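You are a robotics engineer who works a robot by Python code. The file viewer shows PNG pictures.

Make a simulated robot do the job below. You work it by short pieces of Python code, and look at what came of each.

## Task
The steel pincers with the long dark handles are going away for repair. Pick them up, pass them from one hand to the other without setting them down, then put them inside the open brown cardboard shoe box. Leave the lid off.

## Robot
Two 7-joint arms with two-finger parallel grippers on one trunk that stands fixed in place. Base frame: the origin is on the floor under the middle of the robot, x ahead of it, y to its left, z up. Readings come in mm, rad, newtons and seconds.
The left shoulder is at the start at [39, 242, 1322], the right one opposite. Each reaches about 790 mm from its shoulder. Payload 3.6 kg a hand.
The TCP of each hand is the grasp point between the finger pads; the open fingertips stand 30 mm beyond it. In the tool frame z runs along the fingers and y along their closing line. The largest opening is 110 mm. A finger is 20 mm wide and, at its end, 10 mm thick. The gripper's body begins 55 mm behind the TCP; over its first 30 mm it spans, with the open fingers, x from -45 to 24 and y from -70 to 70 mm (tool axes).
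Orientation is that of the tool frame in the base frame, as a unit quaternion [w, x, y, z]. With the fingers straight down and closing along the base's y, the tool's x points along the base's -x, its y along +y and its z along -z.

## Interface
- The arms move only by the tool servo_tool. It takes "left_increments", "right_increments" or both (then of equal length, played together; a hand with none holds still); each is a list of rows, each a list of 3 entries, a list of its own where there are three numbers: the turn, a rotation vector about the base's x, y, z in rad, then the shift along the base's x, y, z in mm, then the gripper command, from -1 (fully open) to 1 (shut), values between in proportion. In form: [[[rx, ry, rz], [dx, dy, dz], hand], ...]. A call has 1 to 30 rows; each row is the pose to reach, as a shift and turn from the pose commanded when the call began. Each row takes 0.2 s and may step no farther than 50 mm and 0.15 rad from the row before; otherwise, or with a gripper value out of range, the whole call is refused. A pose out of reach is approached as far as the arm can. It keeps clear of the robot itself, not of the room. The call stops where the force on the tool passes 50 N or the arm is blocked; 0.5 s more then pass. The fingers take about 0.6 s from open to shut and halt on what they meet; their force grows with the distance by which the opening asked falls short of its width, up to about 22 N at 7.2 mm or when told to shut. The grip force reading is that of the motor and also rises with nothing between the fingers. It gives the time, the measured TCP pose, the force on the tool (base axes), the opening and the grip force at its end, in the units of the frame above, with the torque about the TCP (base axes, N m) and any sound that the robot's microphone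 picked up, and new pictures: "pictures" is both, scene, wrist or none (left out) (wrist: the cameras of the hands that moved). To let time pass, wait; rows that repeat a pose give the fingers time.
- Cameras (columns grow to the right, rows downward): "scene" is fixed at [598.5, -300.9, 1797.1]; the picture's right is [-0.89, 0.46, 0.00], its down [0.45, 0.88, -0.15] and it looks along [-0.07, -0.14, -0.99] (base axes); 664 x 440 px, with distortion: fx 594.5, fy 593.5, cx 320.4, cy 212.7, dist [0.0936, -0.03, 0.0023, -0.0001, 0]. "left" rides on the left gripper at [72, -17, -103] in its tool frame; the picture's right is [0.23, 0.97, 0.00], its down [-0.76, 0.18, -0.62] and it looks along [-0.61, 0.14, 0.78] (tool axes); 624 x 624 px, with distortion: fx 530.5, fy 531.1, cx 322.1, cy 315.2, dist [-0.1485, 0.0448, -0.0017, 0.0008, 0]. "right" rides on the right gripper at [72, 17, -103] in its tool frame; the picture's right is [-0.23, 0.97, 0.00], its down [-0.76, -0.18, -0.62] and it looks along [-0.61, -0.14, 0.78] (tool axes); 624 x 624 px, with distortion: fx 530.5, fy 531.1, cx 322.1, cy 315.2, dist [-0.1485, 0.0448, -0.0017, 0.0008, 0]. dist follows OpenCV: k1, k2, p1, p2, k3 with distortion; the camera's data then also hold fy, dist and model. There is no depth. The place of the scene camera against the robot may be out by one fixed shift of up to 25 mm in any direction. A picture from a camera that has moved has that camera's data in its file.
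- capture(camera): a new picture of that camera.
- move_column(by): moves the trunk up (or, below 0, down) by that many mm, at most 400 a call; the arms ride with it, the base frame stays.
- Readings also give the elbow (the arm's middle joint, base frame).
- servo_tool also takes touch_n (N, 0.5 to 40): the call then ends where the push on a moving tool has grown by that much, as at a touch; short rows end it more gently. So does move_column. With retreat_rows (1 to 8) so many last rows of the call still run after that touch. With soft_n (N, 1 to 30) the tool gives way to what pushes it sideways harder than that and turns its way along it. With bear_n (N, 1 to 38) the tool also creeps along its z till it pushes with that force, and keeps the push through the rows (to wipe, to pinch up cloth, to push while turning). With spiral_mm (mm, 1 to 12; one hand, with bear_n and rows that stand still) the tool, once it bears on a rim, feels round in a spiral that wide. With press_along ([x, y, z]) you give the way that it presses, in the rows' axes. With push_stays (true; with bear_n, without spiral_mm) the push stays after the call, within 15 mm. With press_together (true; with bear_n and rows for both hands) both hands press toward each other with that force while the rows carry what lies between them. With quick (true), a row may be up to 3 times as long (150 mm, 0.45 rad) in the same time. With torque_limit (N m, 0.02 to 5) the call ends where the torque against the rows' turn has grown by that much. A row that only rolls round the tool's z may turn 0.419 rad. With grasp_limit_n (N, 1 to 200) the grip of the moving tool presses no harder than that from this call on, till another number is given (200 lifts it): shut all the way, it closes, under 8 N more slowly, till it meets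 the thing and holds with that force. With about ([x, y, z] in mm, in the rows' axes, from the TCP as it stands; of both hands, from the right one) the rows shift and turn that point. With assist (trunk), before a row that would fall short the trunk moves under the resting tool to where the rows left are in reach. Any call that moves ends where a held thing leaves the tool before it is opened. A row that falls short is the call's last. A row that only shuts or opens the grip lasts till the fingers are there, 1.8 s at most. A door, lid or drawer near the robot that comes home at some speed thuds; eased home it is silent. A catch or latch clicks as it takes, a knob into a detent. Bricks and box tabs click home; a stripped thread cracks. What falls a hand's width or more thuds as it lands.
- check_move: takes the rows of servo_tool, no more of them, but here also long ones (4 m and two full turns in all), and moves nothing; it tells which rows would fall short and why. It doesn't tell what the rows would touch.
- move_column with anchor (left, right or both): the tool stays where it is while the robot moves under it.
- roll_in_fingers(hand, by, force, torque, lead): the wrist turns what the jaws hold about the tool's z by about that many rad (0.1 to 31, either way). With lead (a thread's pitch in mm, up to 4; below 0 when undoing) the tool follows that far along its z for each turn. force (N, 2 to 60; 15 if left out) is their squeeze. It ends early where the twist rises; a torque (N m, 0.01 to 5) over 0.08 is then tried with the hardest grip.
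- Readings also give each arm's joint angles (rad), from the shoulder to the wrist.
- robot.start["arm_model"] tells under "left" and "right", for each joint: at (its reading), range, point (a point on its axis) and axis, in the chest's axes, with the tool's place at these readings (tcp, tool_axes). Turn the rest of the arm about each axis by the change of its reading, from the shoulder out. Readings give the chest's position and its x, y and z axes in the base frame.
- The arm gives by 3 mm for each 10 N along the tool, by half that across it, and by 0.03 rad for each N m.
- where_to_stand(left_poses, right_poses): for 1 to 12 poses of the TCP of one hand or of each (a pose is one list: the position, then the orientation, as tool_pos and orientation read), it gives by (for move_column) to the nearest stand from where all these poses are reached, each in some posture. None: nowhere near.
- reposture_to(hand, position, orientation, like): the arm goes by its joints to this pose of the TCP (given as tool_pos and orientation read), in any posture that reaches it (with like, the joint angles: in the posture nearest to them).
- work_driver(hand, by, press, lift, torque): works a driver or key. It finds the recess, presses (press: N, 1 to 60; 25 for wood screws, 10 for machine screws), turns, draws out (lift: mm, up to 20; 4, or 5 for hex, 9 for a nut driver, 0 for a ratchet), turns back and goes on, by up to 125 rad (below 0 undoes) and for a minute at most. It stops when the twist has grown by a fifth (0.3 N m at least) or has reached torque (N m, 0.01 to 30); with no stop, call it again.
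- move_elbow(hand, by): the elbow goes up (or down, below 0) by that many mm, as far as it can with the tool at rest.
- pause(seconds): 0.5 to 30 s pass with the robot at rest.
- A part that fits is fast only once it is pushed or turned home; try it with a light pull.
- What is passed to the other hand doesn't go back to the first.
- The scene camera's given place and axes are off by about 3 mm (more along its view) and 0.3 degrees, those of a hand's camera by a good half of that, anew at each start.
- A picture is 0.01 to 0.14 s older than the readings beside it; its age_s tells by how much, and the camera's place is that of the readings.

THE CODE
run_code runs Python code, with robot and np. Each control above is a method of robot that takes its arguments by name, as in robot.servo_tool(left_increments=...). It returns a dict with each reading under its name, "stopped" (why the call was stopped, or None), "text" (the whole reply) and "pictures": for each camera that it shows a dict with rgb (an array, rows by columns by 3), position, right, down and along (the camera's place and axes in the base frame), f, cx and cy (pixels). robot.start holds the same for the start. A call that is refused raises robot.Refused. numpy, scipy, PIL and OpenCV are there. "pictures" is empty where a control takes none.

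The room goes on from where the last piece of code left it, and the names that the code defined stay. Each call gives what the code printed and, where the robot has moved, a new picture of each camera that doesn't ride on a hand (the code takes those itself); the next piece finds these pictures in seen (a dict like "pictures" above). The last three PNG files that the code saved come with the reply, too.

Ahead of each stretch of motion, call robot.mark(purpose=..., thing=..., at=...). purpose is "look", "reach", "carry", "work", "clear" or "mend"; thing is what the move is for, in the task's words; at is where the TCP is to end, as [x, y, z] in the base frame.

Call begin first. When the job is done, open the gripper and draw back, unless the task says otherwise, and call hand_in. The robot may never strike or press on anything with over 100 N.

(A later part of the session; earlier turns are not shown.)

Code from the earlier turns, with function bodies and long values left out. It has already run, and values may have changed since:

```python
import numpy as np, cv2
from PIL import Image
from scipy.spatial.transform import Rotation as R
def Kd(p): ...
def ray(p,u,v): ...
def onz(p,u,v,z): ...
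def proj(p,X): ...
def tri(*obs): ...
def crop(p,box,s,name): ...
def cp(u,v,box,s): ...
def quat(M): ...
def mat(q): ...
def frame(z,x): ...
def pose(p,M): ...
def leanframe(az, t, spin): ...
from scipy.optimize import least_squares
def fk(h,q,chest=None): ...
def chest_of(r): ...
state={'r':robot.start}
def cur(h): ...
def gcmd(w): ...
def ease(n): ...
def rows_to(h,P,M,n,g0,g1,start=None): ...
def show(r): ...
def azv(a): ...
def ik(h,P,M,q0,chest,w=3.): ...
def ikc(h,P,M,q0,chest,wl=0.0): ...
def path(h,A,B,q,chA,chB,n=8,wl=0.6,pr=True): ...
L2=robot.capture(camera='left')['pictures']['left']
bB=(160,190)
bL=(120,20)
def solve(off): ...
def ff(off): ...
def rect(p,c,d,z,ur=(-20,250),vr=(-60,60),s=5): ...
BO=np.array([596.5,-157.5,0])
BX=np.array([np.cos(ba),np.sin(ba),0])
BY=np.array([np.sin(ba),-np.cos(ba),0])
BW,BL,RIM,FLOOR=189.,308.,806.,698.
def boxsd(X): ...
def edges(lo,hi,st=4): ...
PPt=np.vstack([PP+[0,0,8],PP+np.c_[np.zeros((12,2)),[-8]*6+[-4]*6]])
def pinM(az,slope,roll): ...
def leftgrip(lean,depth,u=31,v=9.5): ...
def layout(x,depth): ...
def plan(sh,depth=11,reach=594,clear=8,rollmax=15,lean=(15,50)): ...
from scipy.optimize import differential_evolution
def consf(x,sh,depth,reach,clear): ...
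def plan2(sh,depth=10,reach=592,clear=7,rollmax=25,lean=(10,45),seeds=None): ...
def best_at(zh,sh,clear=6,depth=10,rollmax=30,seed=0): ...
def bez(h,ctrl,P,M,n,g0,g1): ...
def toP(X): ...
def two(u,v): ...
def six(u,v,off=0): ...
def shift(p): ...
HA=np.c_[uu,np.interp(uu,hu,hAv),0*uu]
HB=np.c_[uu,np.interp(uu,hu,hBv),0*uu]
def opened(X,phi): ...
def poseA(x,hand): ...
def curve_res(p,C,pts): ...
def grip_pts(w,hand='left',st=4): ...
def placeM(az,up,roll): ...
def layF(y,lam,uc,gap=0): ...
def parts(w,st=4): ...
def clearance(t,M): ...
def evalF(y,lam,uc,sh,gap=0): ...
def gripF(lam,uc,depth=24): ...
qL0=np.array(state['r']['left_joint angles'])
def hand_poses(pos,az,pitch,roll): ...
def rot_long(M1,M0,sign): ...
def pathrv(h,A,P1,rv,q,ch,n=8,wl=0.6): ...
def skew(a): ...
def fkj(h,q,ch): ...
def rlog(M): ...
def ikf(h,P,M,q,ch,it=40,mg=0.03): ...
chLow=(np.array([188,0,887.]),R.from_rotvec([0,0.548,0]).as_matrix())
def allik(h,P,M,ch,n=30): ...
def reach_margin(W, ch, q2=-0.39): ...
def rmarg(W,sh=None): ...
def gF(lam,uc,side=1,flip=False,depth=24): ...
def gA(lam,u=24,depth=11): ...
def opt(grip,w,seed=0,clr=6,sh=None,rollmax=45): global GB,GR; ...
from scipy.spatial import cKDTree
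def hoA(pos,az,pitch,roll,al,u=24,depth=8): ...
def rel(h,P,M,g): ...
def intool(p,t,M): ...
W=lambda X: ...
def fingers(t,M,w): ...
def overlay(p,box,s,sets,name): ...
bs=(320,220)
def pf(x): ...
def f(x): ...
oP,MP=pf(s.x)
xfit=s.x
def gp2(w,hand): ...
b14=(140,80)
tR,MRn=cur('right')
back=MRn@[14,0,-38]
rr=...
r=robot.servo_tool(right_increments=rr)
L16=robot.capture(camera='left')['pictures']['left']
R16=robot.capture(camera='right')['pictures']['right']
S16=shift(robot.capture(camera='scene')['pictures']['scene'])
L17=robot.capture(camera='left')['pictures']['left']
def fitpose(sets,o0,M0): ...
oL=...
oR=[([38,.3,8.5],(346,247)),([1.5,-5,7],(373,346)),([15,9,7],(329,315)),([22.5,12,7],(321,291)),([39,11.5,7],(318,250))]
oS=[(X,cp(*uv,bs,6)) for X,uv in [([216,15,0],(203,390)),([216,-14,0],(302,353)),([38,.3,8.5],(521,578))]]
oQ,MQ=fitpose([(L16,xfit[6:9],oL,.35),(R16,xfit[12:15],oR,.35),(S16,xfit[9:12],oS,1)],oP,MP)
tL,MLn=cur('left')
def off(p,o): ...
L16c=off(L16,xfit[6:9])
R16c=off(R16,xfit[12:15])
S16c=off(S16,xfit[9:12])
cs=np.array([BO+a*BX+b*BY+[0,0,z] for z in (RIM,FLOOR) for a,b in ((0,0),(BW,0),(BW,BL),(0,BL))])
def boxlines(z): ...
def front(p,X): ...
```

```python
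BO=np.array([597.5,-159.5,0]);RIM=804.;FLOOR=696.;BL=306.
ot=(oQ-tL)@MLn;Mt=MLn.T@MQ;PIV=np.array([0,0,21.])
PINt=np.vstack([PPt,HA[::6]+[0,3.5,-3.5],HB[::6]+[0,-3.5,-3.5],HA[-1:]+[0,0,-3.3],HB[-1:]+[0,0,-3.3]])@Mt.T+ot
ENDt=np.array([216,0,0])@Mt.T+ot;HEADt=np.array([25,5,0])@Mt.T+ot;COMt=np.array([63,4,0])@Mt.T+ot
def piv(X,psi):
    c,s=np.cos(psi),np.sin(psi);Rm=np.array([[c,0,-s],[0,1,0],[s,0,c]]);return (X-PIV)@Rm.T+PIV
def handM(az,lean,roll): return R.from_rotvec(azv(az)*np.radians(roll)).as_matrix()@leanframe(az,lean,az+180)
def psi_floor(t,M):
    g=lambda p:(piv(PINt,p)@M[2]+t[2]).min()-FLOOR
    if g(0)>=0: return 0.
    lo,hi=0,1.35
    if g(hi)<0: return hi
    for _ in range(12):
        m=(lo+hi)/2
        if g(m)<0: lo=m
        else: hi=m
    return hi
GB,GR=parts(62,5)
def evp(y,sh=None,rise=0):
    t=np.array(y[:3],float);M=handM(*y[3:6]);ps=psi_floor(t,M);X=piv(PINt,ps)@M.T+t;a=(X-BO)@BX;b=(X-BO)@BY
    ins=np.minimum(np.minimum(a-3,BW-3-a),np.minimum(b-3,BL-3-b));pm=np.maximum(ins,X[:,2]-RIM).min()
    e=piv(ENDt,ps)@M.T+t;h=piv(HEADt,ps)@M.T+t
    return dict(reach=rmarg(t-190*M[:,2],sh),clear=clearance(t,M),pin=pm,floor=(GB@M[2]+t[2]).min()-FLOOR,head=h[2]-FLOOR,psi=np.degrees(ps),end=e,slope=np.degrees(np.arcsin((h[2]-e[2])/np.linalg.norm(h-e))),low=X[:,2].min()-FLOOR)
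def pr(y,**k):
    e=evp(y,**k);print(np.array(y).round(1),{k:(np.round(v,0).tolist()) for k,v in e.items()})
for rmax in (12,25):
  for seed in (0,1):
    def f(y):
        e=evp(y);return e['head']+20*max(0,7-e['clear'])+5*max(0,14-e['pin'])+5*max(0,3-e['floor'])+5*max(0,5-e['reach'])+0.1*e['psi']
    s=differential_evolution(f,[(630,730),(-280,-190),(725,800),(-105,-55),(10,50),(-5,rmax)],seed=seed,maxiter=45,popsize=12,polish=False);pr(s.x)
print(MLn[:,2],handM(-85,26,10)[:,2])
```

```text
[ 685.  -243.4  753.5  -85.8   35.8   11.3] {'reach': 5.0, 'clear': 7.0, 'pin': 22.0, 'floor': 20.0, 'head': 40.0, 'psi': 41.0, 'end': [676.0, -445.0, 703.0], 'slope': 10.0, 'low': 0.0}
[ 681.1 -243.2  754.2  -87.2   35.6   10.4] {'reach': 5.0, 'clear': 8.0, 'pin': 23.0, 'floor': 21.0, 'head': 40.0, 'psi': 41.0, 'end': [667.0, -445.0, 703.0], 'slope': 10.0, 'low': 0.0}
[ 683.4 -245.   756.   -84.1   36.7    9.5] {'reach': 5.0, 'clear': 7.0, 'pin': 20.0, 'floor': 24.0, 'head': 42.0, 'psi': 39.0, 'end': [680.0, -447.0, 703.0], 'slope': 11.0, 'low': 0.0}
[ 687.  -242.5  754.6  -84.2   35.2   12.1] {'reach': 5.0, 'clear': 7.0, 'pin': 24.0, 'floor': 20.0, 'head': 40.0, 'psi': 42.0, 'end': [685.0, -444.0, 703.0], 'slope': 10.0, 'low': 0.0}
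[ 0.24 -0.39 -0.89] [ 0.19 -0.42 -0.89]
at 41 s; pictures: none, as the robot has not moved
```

```python
chN=chest_of(state['r']);SHN=fkj('left',qL0,chN)[2][1];print(SHN)
W1=[615,-222,1003,-83,30,25]
pr(W1,sh=SHN);pr([615,-222,945,-83,30,25])
W2=[650,-252,872,-84,32,21];W3=[668,-212,842,-85,33,15];W4=[684,-243,754,-86,35.7,11]
for a,b in (([615,-222,945,-83,30,25],W2),(W2,W3),(W3,W4)):
    for s in (.25,.5,.75,1): pr(np.array(a)*(1-s)+np.array(b)*s)
    print()
q=np.array(state['r']['left_joint angles'])
q,e,_=ikf('left',np.array(W1[:3],float),handM(*W1[3:]),q,chN,mg=.005);print(q,e)
for w in ([615,-222,945,-83,30,25],W2,W3,W4):
    q,e,pts=ikf('left',np.array(w[:3],float),handM(*w[3:]),q,chLow,mg=.005);print(q,round(e,1),pts[3])
# first leg
tL,MLn=cur('left');tR,MRn=cur('right')
def cubic(h,c1,c2,P,M,n,g0,g1):
    p0,M0=cur(h);rv=R.from_matrix(M@M0.T).as_rotvec();rows=[]
    for s in ease(n):
        p=(1-s)**3*p0+3*s*(1-s)**2*np.array(c1)+3*s*s*(1-s)*np.array(c2)+s**3*np.array(P)
        rows.append([(rv*s).tolist(),(p-p0).tolist(),float(g0+(g1-g0)*s)])
    return rows
rl=cubic('left',tL+[-5,5,75],[520,-205,1020],W1[:3],handM(*W1[3:]),13,1,1)
PARK=np.array([450,-500,935.]);MPARK=R.from_rotvec([0,-.2,0]).as_matrix()@MRn
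rr=cubic('right',tR+[-8,-130,12],PARK+[5,30,0],PARK,MPARK,13,gcmd(44),-1)
Bb,Ff=gp2(70,'right');GRp=np.vstack([Bb,Ff])[::5];Bb,Ff=gp2(49,'left');GLp=np.vstack([Bb,Ff])[::5]
for a,b in zip(rl,rr):
    M=R.from_rotvec(a[0]).as_matrix()@MLn;t=tL+a[1];X=PINt@M.T+t
    Mr=R.from_rotvec(b[0]).as_matrix()@MRn;tr=cKDTree(GRp@Mr.T+tR+b[1])
    print(t.round(),'low',X[:,2].min().round(),'box',boxsd(X).min().round(),'pin-right',tr.query(X)[0].min().round(),'hands',tr.query(GLp@M.T+t)[0].min().round())
print(robot.check_move(left_increments=rl,right_increments=rr)['text'])
```

```text
[176.7  240.9  935.77]
[ 615 -222 1003  -83   30   25] {'reach': 18.0, 'clear': 154.0, 'pin': 51.0, 'floor': 262.0, 'head': 287.0, 'psi': 0.0, 'end': [673.0, -334.0, 830.0], 'slope': 53.0, 'low': 126.0}
[ 615 -222  945  -83   30   25] {'reach': 29.0, 'clear': 96.0, 'pin': 34.0, 'floor': 204.0, 'head': 229.0, 'psi': 0.0, 'end': [673.0, -334.0, 772.0], 'slope': 53.0, 'low': 68.0}
[ 623.8 -229.5  926.8  -83.2   30.5   24. ] {'reach': 24.0, 'clear': 78.0, 'pin': 36.0, 'floor': 186.0, 'head': 211.0, 'psi': 0.0, 'end': [678.0, -344.0, 754.0], 'slope': 53.0, 'low': 50.0}
[ 632.5 -237.   908.5  -83.5   31.    23. ] {'reach': 18.0, 'clear': 62.0, 'pin': 41.0, 'floor': 168.0, 'head': 193.0, 'psi': 0.0, 'end': [683.0, -353.0, 736.0], 'slope': 53.0, 'low': 32.0}
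[ 641.2 -244.5  890.2  -83.8   31.5   22. ] {'reach': 12.0, 'clear': 48.0, 'pin': 43.0, 'floor': 150.0, 'head': 175.0, 'psi': 0.0, 'end': [688.0, -363.0, 718.0], 'slope': 53.0, 'low': 15.0}
[ 650 -252  872  -84   32   21] {'reach': 5.0, 'clear': 40.0, 'pin': 43.0, 'floor': 133.0, 'head': 157.0, 'psi': 2.0, 'end': [693.0, -376.0, 703.0], 'slope': 51.0, 'low': 0.0}

[ 654.5 -242.   864.5  -84.2   32.2   19.5] {'reach': 12.0, 'clear': 38.0, 'pin': 45.0, 'floor': 126.0, 'head': 149.0, 'psi': 5.0, 'end': [690.0, -378.0, 703.0], 'slope': 48.0, 'low': 0.0}
[ 659.  -232.   857.   -84.5   32.5   18. ] {'reach': 19.0, 'clear': 34.0, 'pin': 46.0, 'floor': 119.0, 'head': 142.0, 'psi': 9.0, 'end': [688.0, -377.0, 703.0], 'slope': 45.0, 'low': 0.0}
[ 663.5 -222.   849.5  -84.8   32.8   16.5] {'reach': 25.0, 'clear': 32.0, 'pin': 43.0, 'floor': 112.0, 'head': 134.0, 'psi': 12.0, 'end': [687.0, -375.0, 703.0], 'slope': 42.0, 'low': 0.0}
[ 668 -212  842  -85   33   15] {'reach': 31.0, 'clear': 31.0, 'pin': 33.0, 'floor': 106.0, 'head': 127.0, 'psi': 14.0, 'end': [685.0, -372.0, 702.0], 'slope': 39.0, 'low': 0.0}

[ 672.  -219.8  820.   -85.2   33.7   14. ] {'reach': 26.0, 'clear': 28.0, 'pin': 39.0, 'floor': 84.0, 'head': 105.0, 'psi': 22.0, 'end': [682.0, -396.0, 703.0], 'slope': 31.0, 'low': 0.0}
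[ 676.  -227.5  798.   -85.5   34.4   13. ] {'reach': 20.0, 'clear': 14.0, 'pin': 46.0, 'floor': 63.0, 'head': 83.0, 'psi': 29.0, 'end': [679.0, -416.0, 703.0], 'slope': 24.0, 'low': 0.0}
[ 680.  -235.2  776.   -85.8   35.    12. ] {'reach': 13.0, 'clear': 10.0, 'pin': 35.0, 'floor': 42.0, 'head': 62.0, 'psi': 35.0, 'end': [676.0, -432.0, 703.0], 'slope': 17.0, 'low': 0.0}
[ 684.  -243.   754.   -86.    35.7   11. ] {'reach': 5.0, 'clear': 7.0, 'pin': 23.0, 'floor': 21.0, 'head': 40.0, 'psi': 41.0, 'end': [674.0, -445.0, 703.0], 'slope': 10.0, 'low': 0.0}

[ 2.22 -0.4  -0.94  0.93  1.65 -1.84  0.26] 0.1956470903755681
[ 2.29 -0.38 -0.95  1.07  1.67 -1.92  0.4 ] 0.2 [478.46 104.24 942.48]
[ 2.28 -0.4  -1.21  0.87  1.72 -1.51  0.15] 0.0 [476.61  96.43 932.55]
[ 2.18 -0.26 -1.19  0.98  1.78 -1.52  0.11] 0.2 [497.99 135.34 905.72]
[ 2.02 -0.38 -1.2   0.73  1.69 -1.33 -0.14] 0.0 [483.65 100.24 859.29]
[ 497. -214.  938.] low 743.0 box 52.0 pin-right 49.0 hands 49.0
[ 497. -213.  950.] low 755.0 box 49.0 pin-right 68.0 hands 70.0
[ 498. -212.  963.] low 769.0 box 45.0 pin-right 83.0 hands 96.0
[ 501. -211.  976.] low 783.0 box 39.0 pin-right 101.0 hands 123.0
[ 506. -211.  987.] low 795.0 box 30.0 pin-right 115.0 hands 149.0
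[ 514. -210.  996.] low 806.0 box 21.0 pin-right 132.0 hands 171.0
[ 524. -210. 1003.] low 814.0 box 20.0 pin-right 146.0 hands 190.0
[ 538. -211. 1007.] low 820.0 box 25.0 pin-right 160.0 hands 205.0
[ 554. -213. 1009.] low 823.0 box 19.0 pin-right 174.0 hands 218.0
[ 570. -215. 1009.] low 824.0 box 26.0 pin-right 188.0 hands 230.0
[ 587. -217. 1007.] low 824.0 box 41.0 pin-right 201.0 hands 239.0
[ 602. -220. 1005.] low 823.0 box 56.0 pin-right 212.0 hands 247.0
[ 615. -222. 1003.] low 822.0 box 67.0 pin-right 222.0 hands 253.0
every row is in reach
at 41 s; pictures: scene
```

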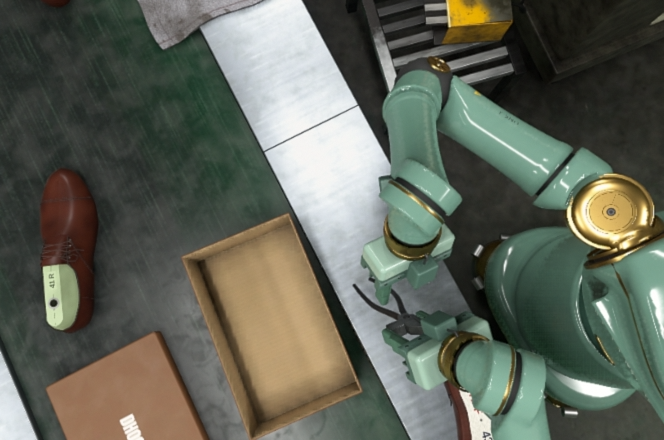

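```python
W1=[615,-220,1008,-83,28,25]
rl=cubic('left',tL+[-10,5,90],[510,-202,1036],W1[:3],handM(*W1[3:]),13,1,1)
print(min(boxsd(PINt@(R.from_rotvec(a[0]).as_matrix()@MLn).T+tL+a[1]).min() for a in rl))
c=robot.check_move(left_increments=rl,right_increments=rr)['text'];print(c)
if c.startswith('every row'):
    robot.mark(purpose='carry',thing='steel pincers',at=[684,-243,754])
    r=robot.servo_tool(left_increments=rl,right_increments=rr);show(r)
    L18=robot.capture(camera='left')['pictures']['left'];Image.fromarray(L18['rgb']).save('a.png')
    if r['stopped'] is None and r['left_width']>45:
        r=robot.move_column(by=-58);show(r)
    L19=robot.capture(camera='left')['pictures']['left'];R19=robot.capture(camera='right')['pictures']['right']
    t,M=cur('left');L19c=off(L19,M@MLn.T@xfit[6:9])
    overlay(L19c,(0,0,624,624),2,[(front(L19c,boxlines(RIM)),(255,0,0)),(front(L19c,boxlines(FLOOR)),(0,255,255)),(np.vstack([HA[::6],HB[::6]])@(M@Mt).T+t+M@ot,(255,255,0))],'a.png')
    Image.fromarray(R19['rgb']).save('b.png')
```

```text
28.519259138010312
every row is in reach
time_s: 44.4
left_tool_pos: [615.7, -218.3, 1009.1]
left_orientation: [0.315, 0.667, 0.675, 0.002]
left_force: [-0.4, -0.4, -3.8]
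left_wrist_torque: [0.12, 0.02, 0.02]
left_width: 48.9
left_finger_force: 21.4
left_joint angles: [2.292, -0.4, -1.0, 0.866, 1.726, -1.831, 0.253]
left_elbow: [440.2, 98.6, 1023.1]
right_tool_pos: [449.4, -498.5, 933.1]
right_orientation: [-0.292, 0.699, -0.653, 0.001]
right_force: [0.6, 0.2, 1.0]
right_wrist_torque: [0.01, 0.02, -0.02]
right_width: 110.1
right_finger_force: 0.0
right_joint angles: [0.15, 1.337, 1.094, 1.794, 2.862, -2.45, -0.424]
right_elbow: [174.5, -552.2, 885.9]
left joints allow a turn about the tool's z of: [3.142, -2.793]
right joints allow a turn about the tool's z of: [3.665, -2.618]
trunk travel left (down, up): [-58.0, 705.0]
chest position: [159.1, -1.2, 943.8]
chest axes: [[0.899, 0.0002, -0.438], [0.0, 1.0, 0.0005], [0.438, -0.0004, 0.899]]
time_s: 45.7
left_tool_pos: [613.5, -220.1, 953.7]
left_orientation: [0.316, 0.666, 0.676, 0.001]
left_force: [0.4, 0.3, -3.7]
left_wrist_torque: [0.16, 0.05, 0.01]
left_width: 48.9
left_finger_force: 21.5
left_joint angles: [2.295, -0.41, -0.904, 1.014, 1.674, -1.981, 0.401]
left_elbow: [472.0, 95.8, 949.2]
right_tool_pos: [449.9, -499.1, 877.0]
right_orientation: [-0.297, 0.697, -0.653, 0.002]
right_force: [-0.2, 0.3, -0.2]
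right_wrist_torque: [0.0, -0.02, 0.0]
right_width: 110.1
right_finger_force: 0.1
right_joint angles: [-0.326, 1.297, 1.585, 1.852, 2.852, -2.297, -0.578]
right_elbow: [157.4, -547.8, 843.1]
trunk travel left (down, up): [0.0, 763.0]
chest position: [184.5, -1.0, 890.2]
chest axes: [[0.859, 0.0002, -0.512], [0.0, 1.0, 0.0003], [0.512, -0.0003, 0.859]]
at 46 s; pictures: scene, a.png, b.png
```

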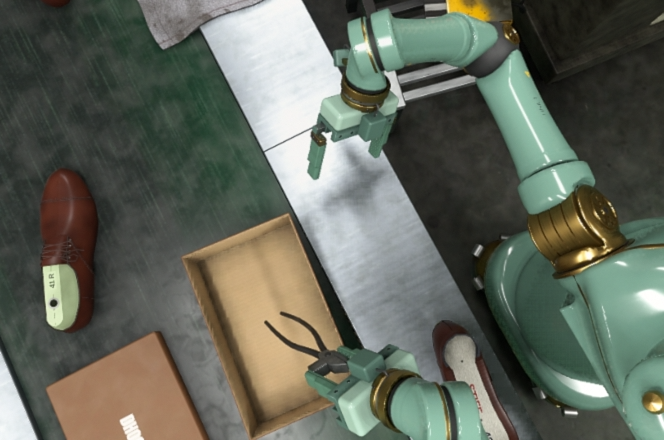

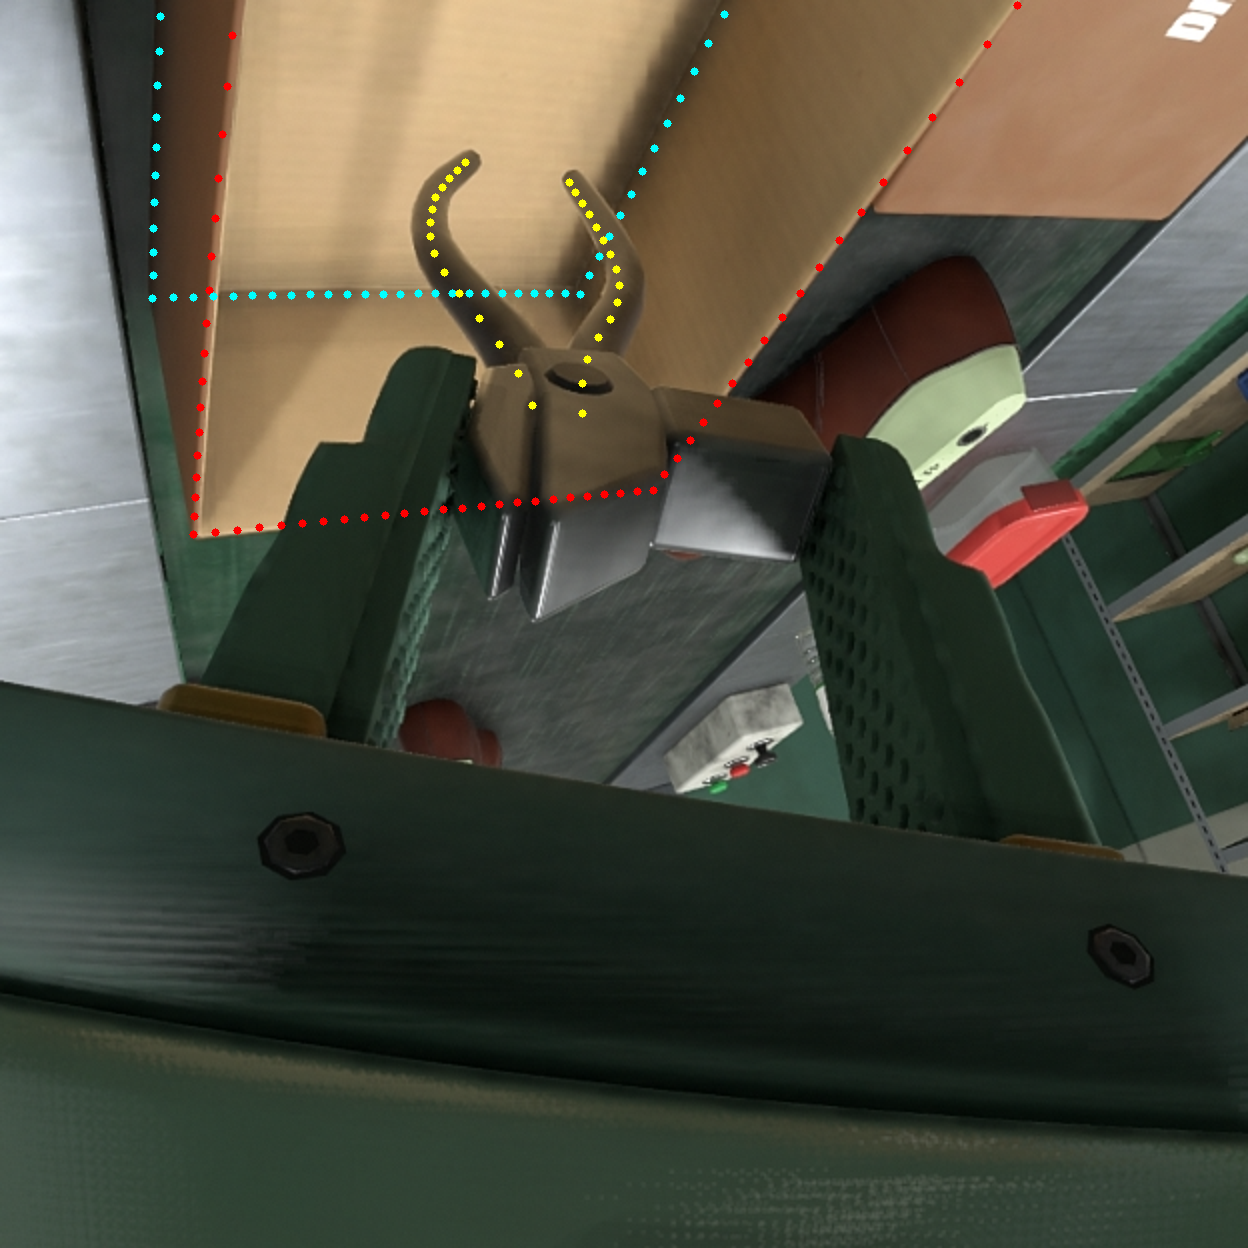

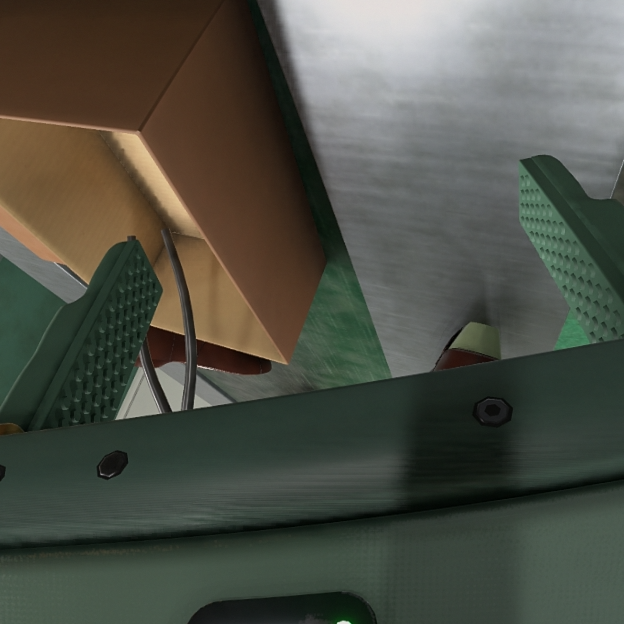

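```python
chLow=chest_of(state['r']);EY,ER,EL,SH=reach_margin(None,chLow);print(SH,EY,ER,EL)
W2=[648,-249,872,-84,32,21];W3=[667,-214,838,-85,33,15];W4=[683,-241,756,-86,35.7,11]
for w in (W2,W3,W4): pr(w)
def rowsW(h,ws,g):
    return [rel(h,np.array(w[:3],float),handM(*w[3:]),g) for w in ws]
def lerp(a,b,ss): return [np.array(a,float)*(1-s)+np.array(b,float)*s for s in ss]
t,M=cur('left');W0=[*t,-83,28,25]
ws=lerp(W0,W2,[.15,.4,.65,.87,1])+lerp(W2,W3,[.25,.55,.85])+lerp(W3,W4,[.1,.3,.5,.7,.85,1])
print(robot.check_move(left_increments=rowsW('left',ws,1.))['text'])
for dy,dx in ((-3,0),(-6,0),(-10,0),(0,8)):
    w=np.array(W4,float)+[dx,dy,0,0,0,0];print(dx,dy,robot.check_move(left_increments=rowsW('left',ws+[w],1.))['text'])
```

```text
[201.43 241.   880.41] 95.55237190531368 277.4817510008644 289.44684380858564
[ 648 -249  872  -84   32   21] {'reach': 9.0, 'clear': 38.0, 'pin': 43.0, 'floor': 133.0, 'head': 157.0, 'psi': 2.0, 'end': [691.0, -373.0, 703.0], 'slope': 51.0, 'low': 0.0}
[ 667 -214  838  -85   33   15] {'reach': 30.0, 'clear': 29.0, 'pin': 34.0, 'floor': 102.0, 'head': 123.0, 'psi': 16.0, 'end': [683.0, -377.0, 703.0], 'slope': 37.0, 'low': 0.0}
[ 683.  -241.   756.   -86.    35.7   11. ] {'reach': 6.0, 'clear': 7.0, 'pin': 25.0, 'floor': 23.0, 'head': 42.0, 'psi': 41.0, 'end': [674.0, -442.0, 703.0], 'slope': 11.0, 'low': 0.0}
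every row is in reach
0 -3 every row is in reach
0 -6 every row is in reach
0 -10 every row is in reach
8 0 every row is in reach
at 46 s; pictures: scene
```

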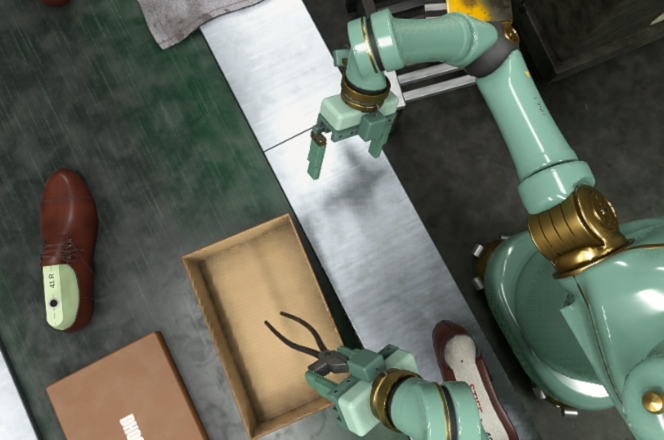

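```python
ws=lerp(W0,W2,[.12,.35,.6,.8,.92,1])+lerp(W2,W3,[.2,.45,.7,.92])+lerp(W3,W4,[.08,.2])
robot.mark(purpose='carry',thing='steel pincers',at=W4[:3])
r=robot.servo_tool(left_increments=rowsW('left',ws,1.));show(r);pr(ws[-1])
def views():
    global Lx,Rx
    Lx=robot.capture(camera='left')['pictures']['left'];Rx=robot.capture(camera='right')['pictures']['right']
    t,M=cur('left');Lc=off(Lx,M@MLn.T@xfit[6:9]);ps=psi_floor(t,M)
    C=piv(np.vstack([HA[::6],HB[::6],[[22.5,33.5,7],[22.5,33.5,-7],[1.5,-5,7],[1.5,-5,-7]]])@Mt.T+ot,ps)@M.T+t
    overlay(Lc,(0,0,624,624),2,[(front(Lc,boxlines(RIM)),(255,0,0)),(front(Lc,boxlines(FLOOR)),(0,255,255)),(C,(255,255,0))],'a.png')
    crop(Rx,(0,100,400,460),3,'b.png')
views()
```

```text
time_s: 48.6
left_tool_pos: [671.9, -217.7, 818.7]
left_orientation: [0.292, 0.671, 0.674, -0.105]
left_force: [0.3, -0.4, -1.5]
left_wrist_torque: [-0.11, 0.02, 0.04]
left_width: 48.9
left_finger_force: 21.6
left_joint angles: [2.04, -0.312, -1.054, 0.944, 1.627, -1.58, 0.065]
left_elbow: [492.4, 118.9, 876.5]
right_tool_pos: [449.6, -498.6, 876.8]
right_orientation: [-0.295, 0.697, -0.654, 0.002]
right_force: [-0.1, -0.2, 0.8]
right_wrist_torque: [0.02, -0.01, -0.02]
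right_width: 110.1
right_finger_force: 0.1
right_joint angles: [-0.325, 1.297, 1.583, 1.854, 2.852, -2.295, -0.578]
right_elbow: [156.4, -546.8, 842.5]
left joints allow a turn about the tool's z of: [2.967, -2.967]
trunk travel left (down, up): [0.0, 763.0]
chest position: [185.8, -0.5, 890.2]
chest axes: [[0.8584, 0.0002, -0.513], [0.0, 1.0, 0.0003], [0.513, -0.0003, 0.8584]]
[ 670.2 -219.4  821.6  -85.2   33.5   14.2] {'reach': 26.0, 'clear': 27.0, 'pin': 39.0, 'floor': 86.0, 'head': 107.0, 'psi': 22.0, 'end': [681.0, -395.0, 703.0], 'slope': 31.0, 'low': 0.0}
at 49 s; pictures: scene, a.png, b.png
```

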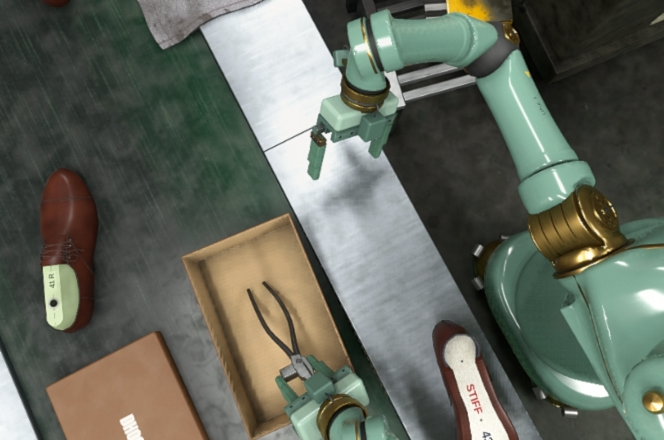

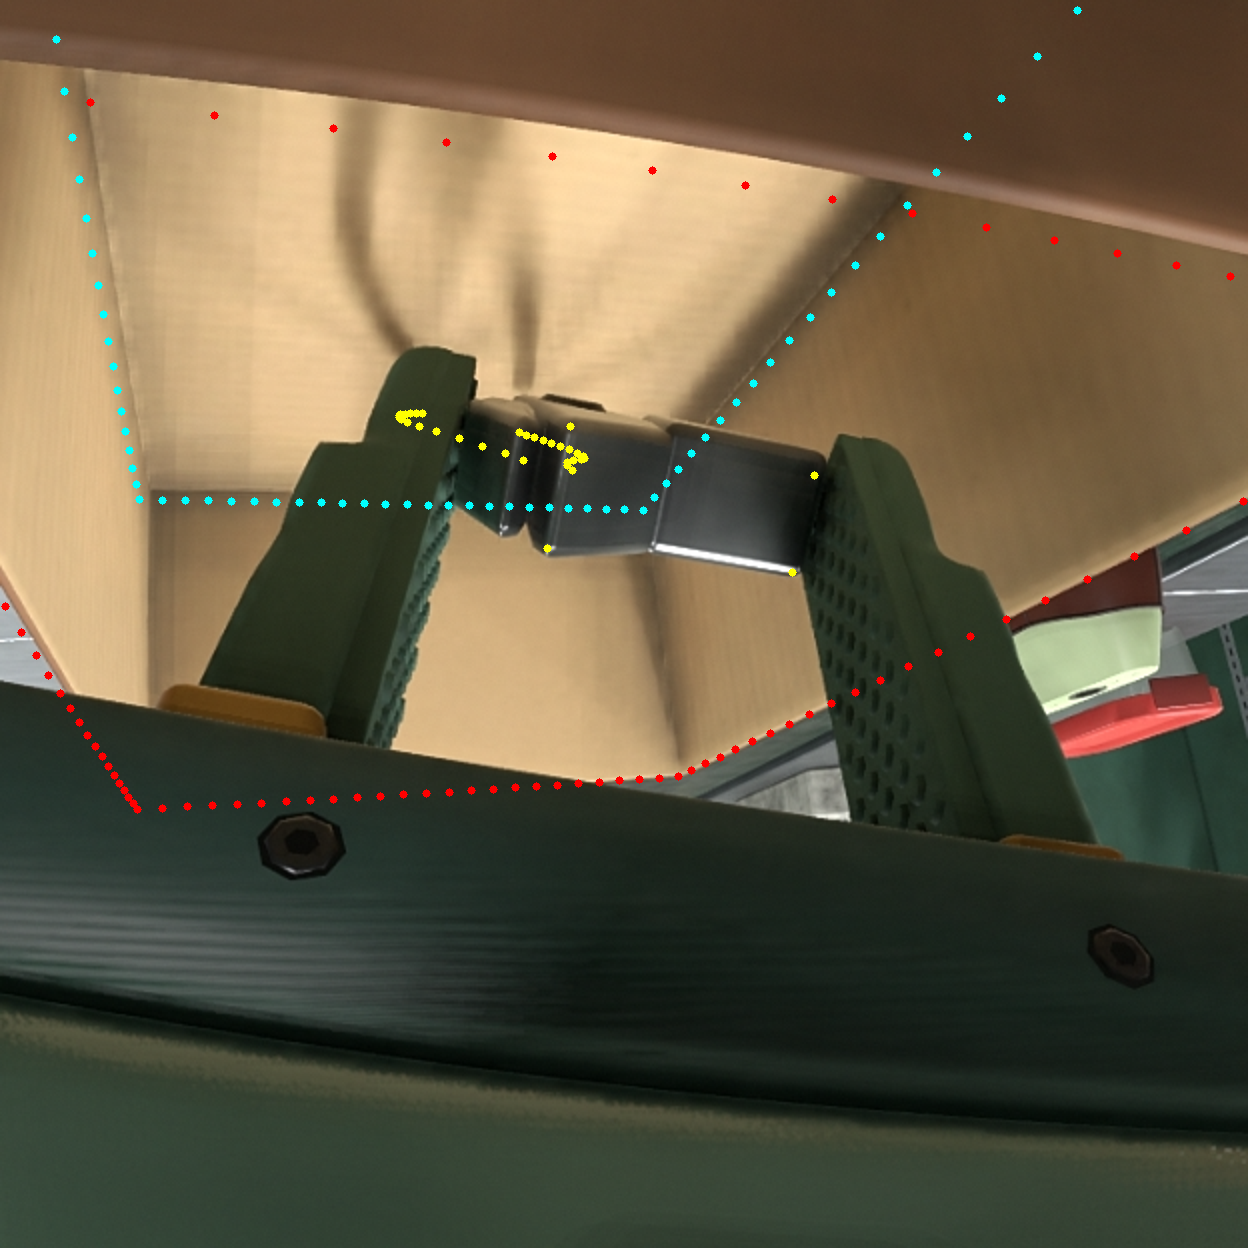

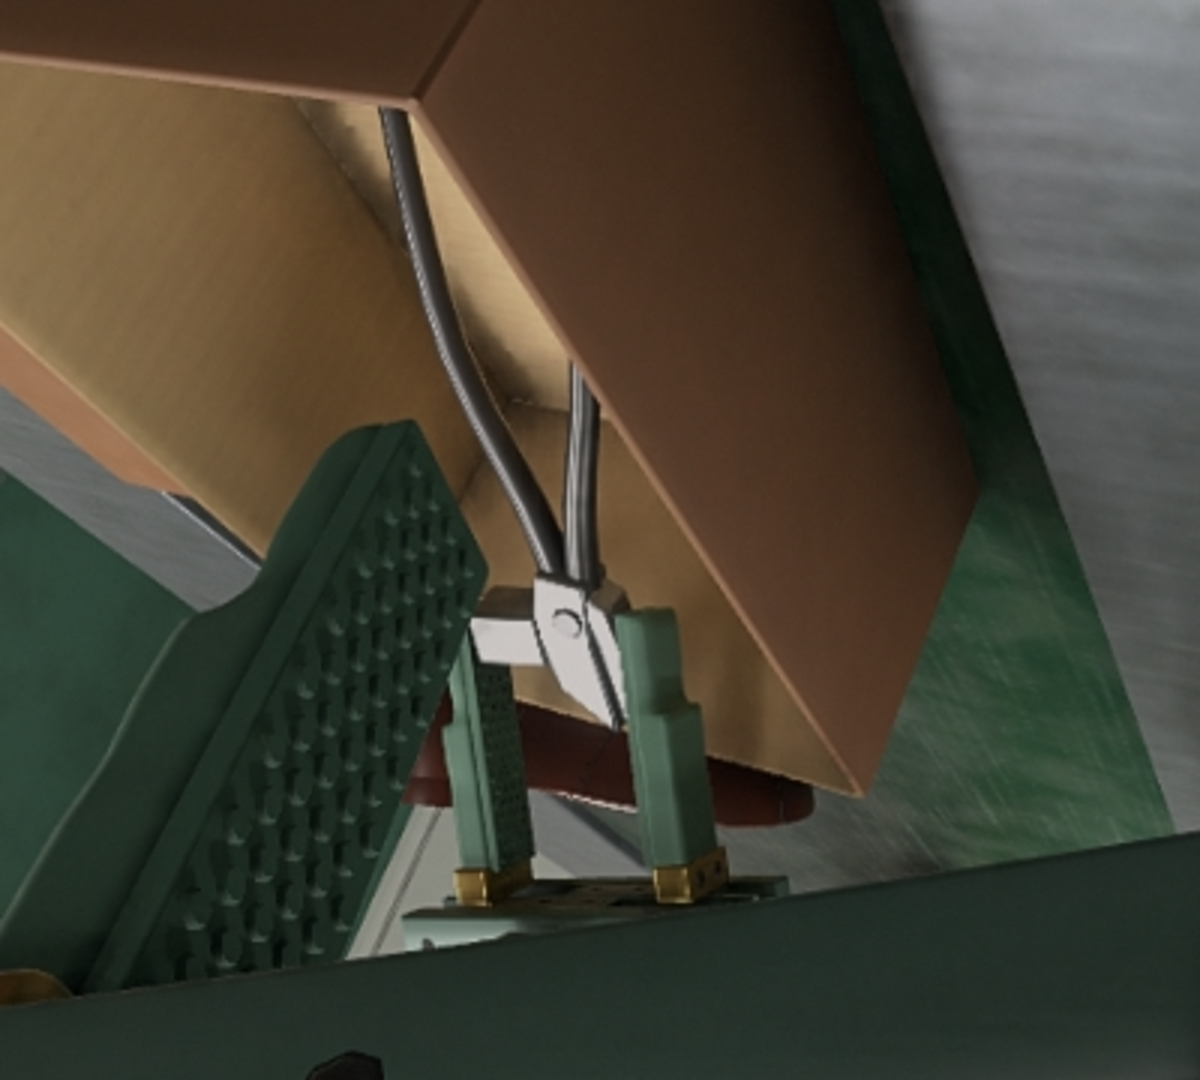

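```python
BO=np.array([597.5,-158,0]);BL=307.5
best=None
for seed in (0,1):
    def f(y):
        e=evp(y);return e['head']+20*max(0,6-e['clear'])+5*max(0,13-e['pin'])+5*max(0,4-e['floor'])+5*max(0,1-e['reach'])+0.05*e['psi']
    s=differential_evolution(f,[(660,720),(-270,-215),(725,780),(-95,-75),(22,42),(5,22)],seed=seed,maxiter=45,popsize=12,polish=False);pr(s.x)
    if best is None or s.fun<best.fun: best=s
W4=best.x
t,M=cur('left');Wn=[*t,-85.2,33.5,14.2]
# keep a little ahead of the straight line, so that the body passes the rim well
ws=lerp(Wn,W4,[.2,.4,.6,.8,.92,1])
for w,k in zip(ws,(2,4,4,3,1,0)): w[1]-=k;pr(w)
print(robot.check_move(left_increments=rowsW('left',ws,1.))['text'])
```

```text
[ 687.1 -233.5  747.1  -86.7   29.5   14.1] {'reach': 1.0, 'clear': 6.0, 'pin': 34.0, 'floor': 11.0, 'head': 32.0, 'psi': 51.0, 'end': [676.0, -434.0, 704.0], 'slope': 7.0, 'low': 0.0}
[ 681.8 -239.2  749.7  -88.7   32.3   11.9] {'reach': 1.0, 'clear': 7.0, 'pin': 27.0, 'floor': 15.0, 'head': 35.0, 'psi': 46.0, 'end': [662.0, -440.0, 703.0], 'slope': 8.0, 'low': 0.0}
[ 674.9 -222.9  804.4  -85.5   32.7   14.2] {'reach': 20.0, 'clear': 19.0, 'pin': 43.0, 'floor': 69.0, 'head': 89.0, 'psi': 29.0, 'end': [681.0, -408.0, 703.0], 'slope': 25.0, 'low': 0.0}
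[ 678.  -228.   790.1  -85.8   31.9   14.1] {'reach': 14.0, 'clear': 10.0, 'pin': 47.0, 'floor': 54.0, 'head': 75.0, 'psi': 34.0, 'end': [680.0, -419.0, 704.0], 'slope': 21.0, 'low': 0.0}
[ 681.  -231.2  775.8  -86.1   31.1   14.1] {'reach': 9.0, 'clear': 9.0, 'pin': 40.0, 'floor': 40.0, 'head': 61.0, 'psi': 40.0, 'end': [678.0, -427.0, 704.0], 'slope': 16.0, 'low': 0.0}
[ 684.1 -233.3  761.4  -86.4   30.3   14.1] {'reach': 4.0, 'clear': 8.0, 'pin': 35.0, 'floor': 25.0, 'head': 46.0, 'psi': 45.0, 'end': [677.0, -432.0, 704.0], 'slope': 12.0, 'low': 0.0}
[ 685.9 -233.2  752.8  -86.5   29.8   14.1] {'reach': 2.0, 'clear': 8.0, 'pin': 34.0, 'floor': 17.0, 'head': 38.0, 'psi': 49.0, 'end': [676.0, -434.0, 704.0], 'slope': 9.0, 'low': 0.0}
[ 687.1 -233.5  747.1  -86.7   29.5   14.1] {'reach': 1.0, 'clear': 6.0, 'pin': 34.0, 'floor': 11.0, 'head': 32.0, 'psi': 51.0, 'end': [676.0, -434.0, 704.0], 'slope': 7.0, 'low': 0.0}
every row is in reach
at 49 s; pictures: scene
```

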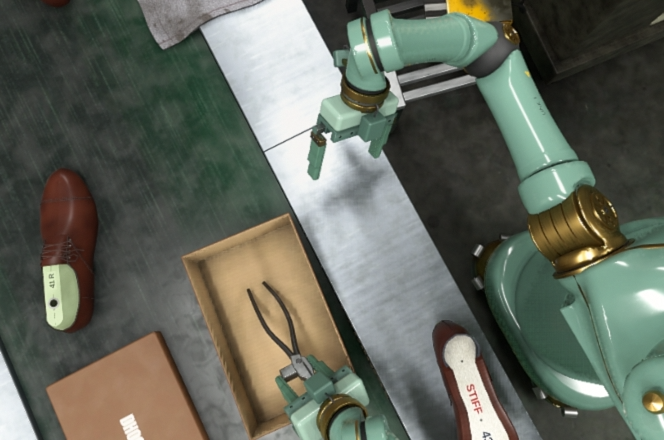

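```python
robot.mark(purpose='carry',thing='steel pincers',at=W4[:3].tolist())
r=robot.servo_tool(left_increments=rowsW('left',ws,1.),touch_n=5);show(r)
t,M=cur('left');print(t-W4[:3],clearance(t,M))
views()
Sn=robot.capture(camera='scene')['pictures']['scene'];crop(Sn,(160,190,400,440),4,'c.png')
```

```text
time_s: 52.1
left_tool_pos: [686.8, -234.7, 747.9]
left_orientation: [0.263, 0.681, 0.678, -0.087]
left_force: [-0.5, -0.7, -3.1]
left_wrist_torque: [0.13, -0.05, 0.02]
left_width: 48.9
left_finger_force: 21.3
left_joint angles: [2.023, -0.419, -1.192, 0.686, 1.63, -1.424, -0.119]
left_elbow: [475.9, 89.8, 864.4]
right_tool_pos: [449.2, -498.7, 876.9]
right_orientation: [-0.295, 0.697, -0.654, 0.002]
right_force: [0.1, -0.1, -0.6]
right_wrist_torque: [-0.01, -0.02, -0.03]
right_width: 110.1
right_finger_force: 0.0
right_joint angles: [-0.354, 1.299, 1.613, 1.852, 2.855, -2.29, -0.583]
right_elbow: [159.2, -549.9, 844.1]
left joints allow a turn about the tool's z of: [2.793, -3.142]
trunk travel left (down, up): [0.0, 763.0]
chest position: [185.8, 0.2, 888.1]
chest axes: [[0.8572, 0.0001, -0.515], [0.0001, 1.0, 0.0004], [0.515, -0.0004, 0.8572]]
[-0.31 -1.24  0.78] 7.420054568579672
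at 52 s; pictures: scene, a.png, b.png, c.png
```

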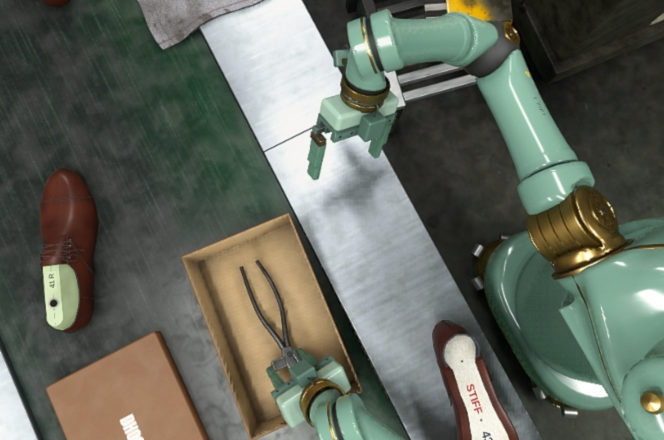

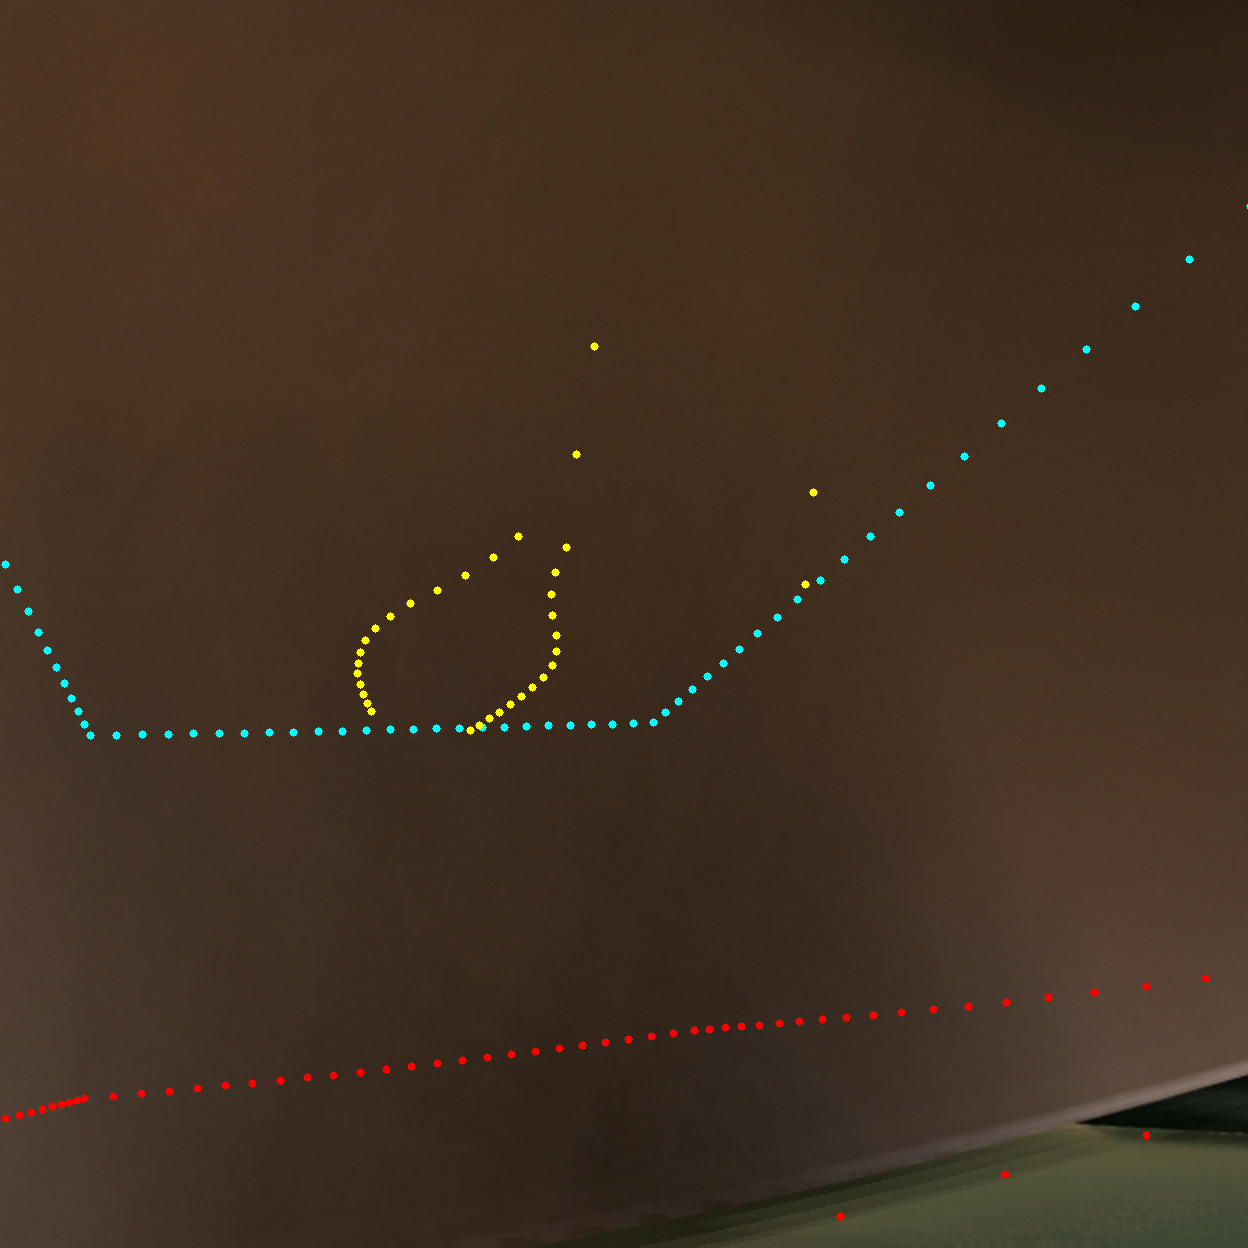

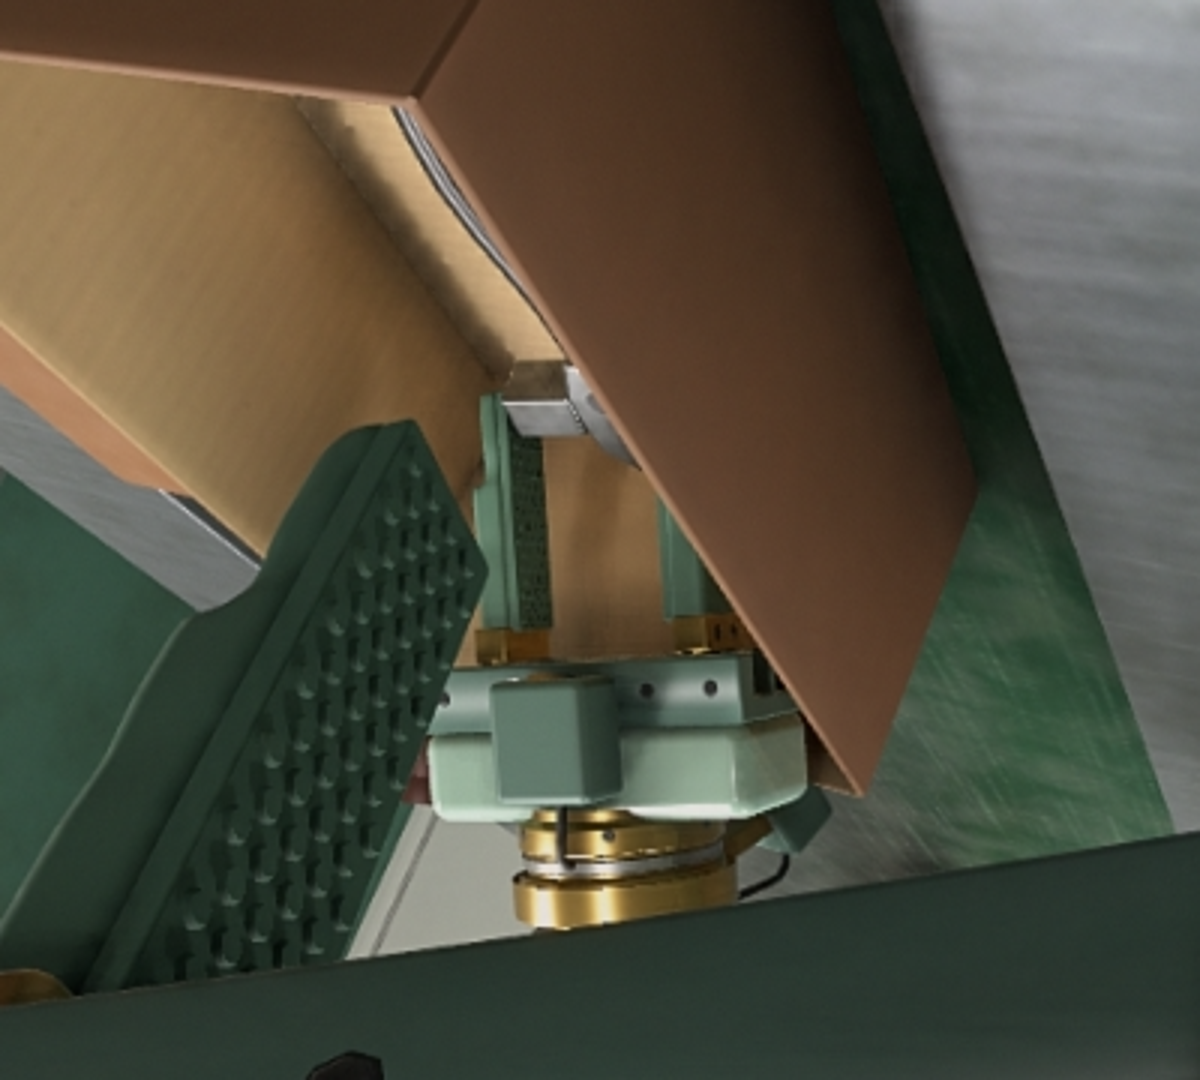

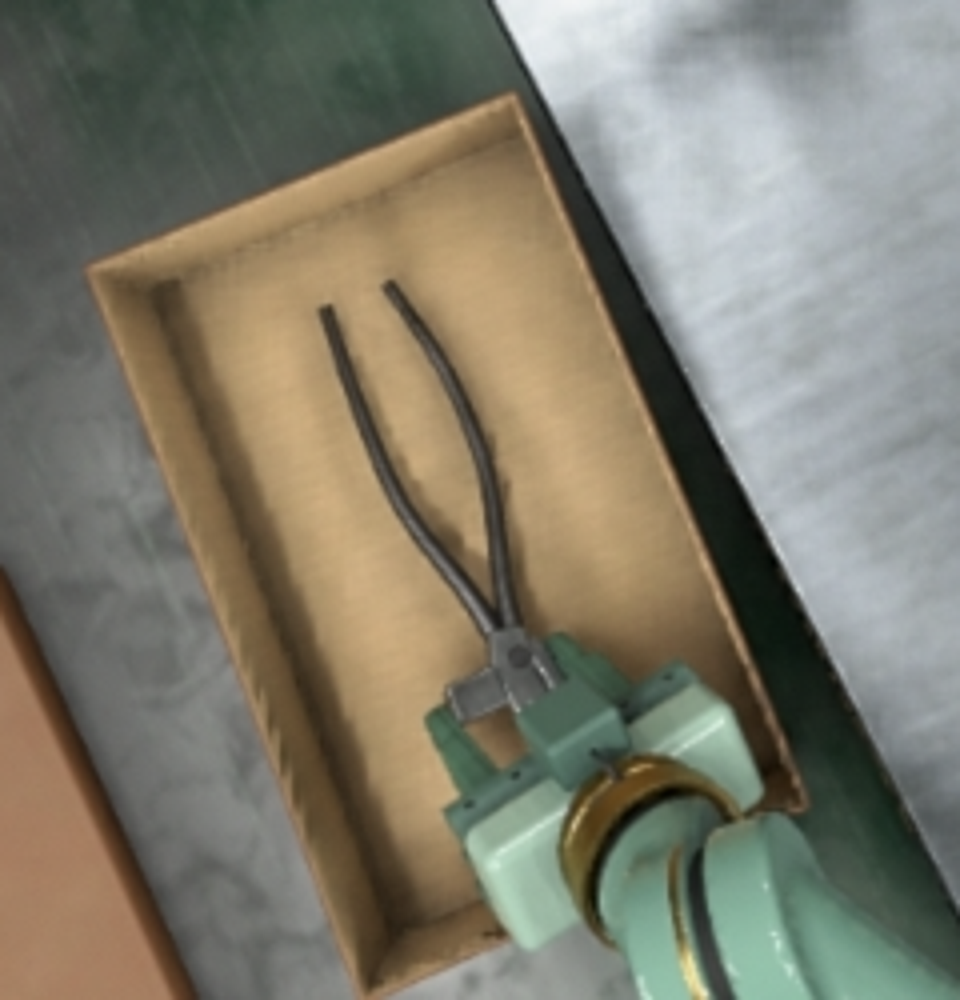

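```python
robot.mark(purpose='clear',thing='steel pincers',at=[600,-150,900])
r=robot.servo_tool(left_increments=[[[0,0,0],[0,0,0],gcmd(w)] for w in (45,50,62,62)]);show(r)
Rx=robot.capture(camera='right')['pictures']['right'];crop(Rx,(0,100,400,460),3,'b.png')
Sn=robot.capture(camera='scene')['pictures']['scene'];crop(Sn,(160,190,400,440),4,'c.png')
```

```text
time_s: 53.6
left_tool_pos: [687.5, -232.8, 748.2]
left_orientation: [0.264, 0.681, 0.678, -0.088]
left_force: [-0.5, -0.3, -1.2]
left_mean force: [0.06, 0.01, -0.45]
left_wrist_torque: [-0.01, -0.02, -0.02]
left_width: 62.4
left_finger_force: 0.1
left_joint angles: [2.019, -0.41, -1.19, 0.702, 1.628, -1.424, -0.113]
left_elbow: [475.3, 92.6, 862.5]
right_tool_pos: [449.6, -498.6, 876.7]
right_orientation: [-0.295, 0.697, -0.654, 0.002]
right_force: [-0.6, 0.2, 0.5]
right_mean force: [-0.11, 0.2, -0.27]
right_wrist_torque: [0.01, 0.03, -0.01]
right_width: 110.1
right_finger_force: 0.1
right_joint angles: [-0.354, 1.299, 1.613, 1.852, 2.855, -2.292, -0.581]
right_elbow: [159.2, -549.9, 844.1]
left joints allow a turn about the tool's z of: [2.793, -3.142]
trunk travel left (down, up): [0.0, 763.0]
chest position: [186.3, 0.3, 887.8]
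chest axes: [[0.8568, 0.0002, -0.5157], [0.0, 1.0, 0.0003], [0.5157, -0.0003, 0.8568]]
at 54 s; pictures: scene, b.png, c.png
```

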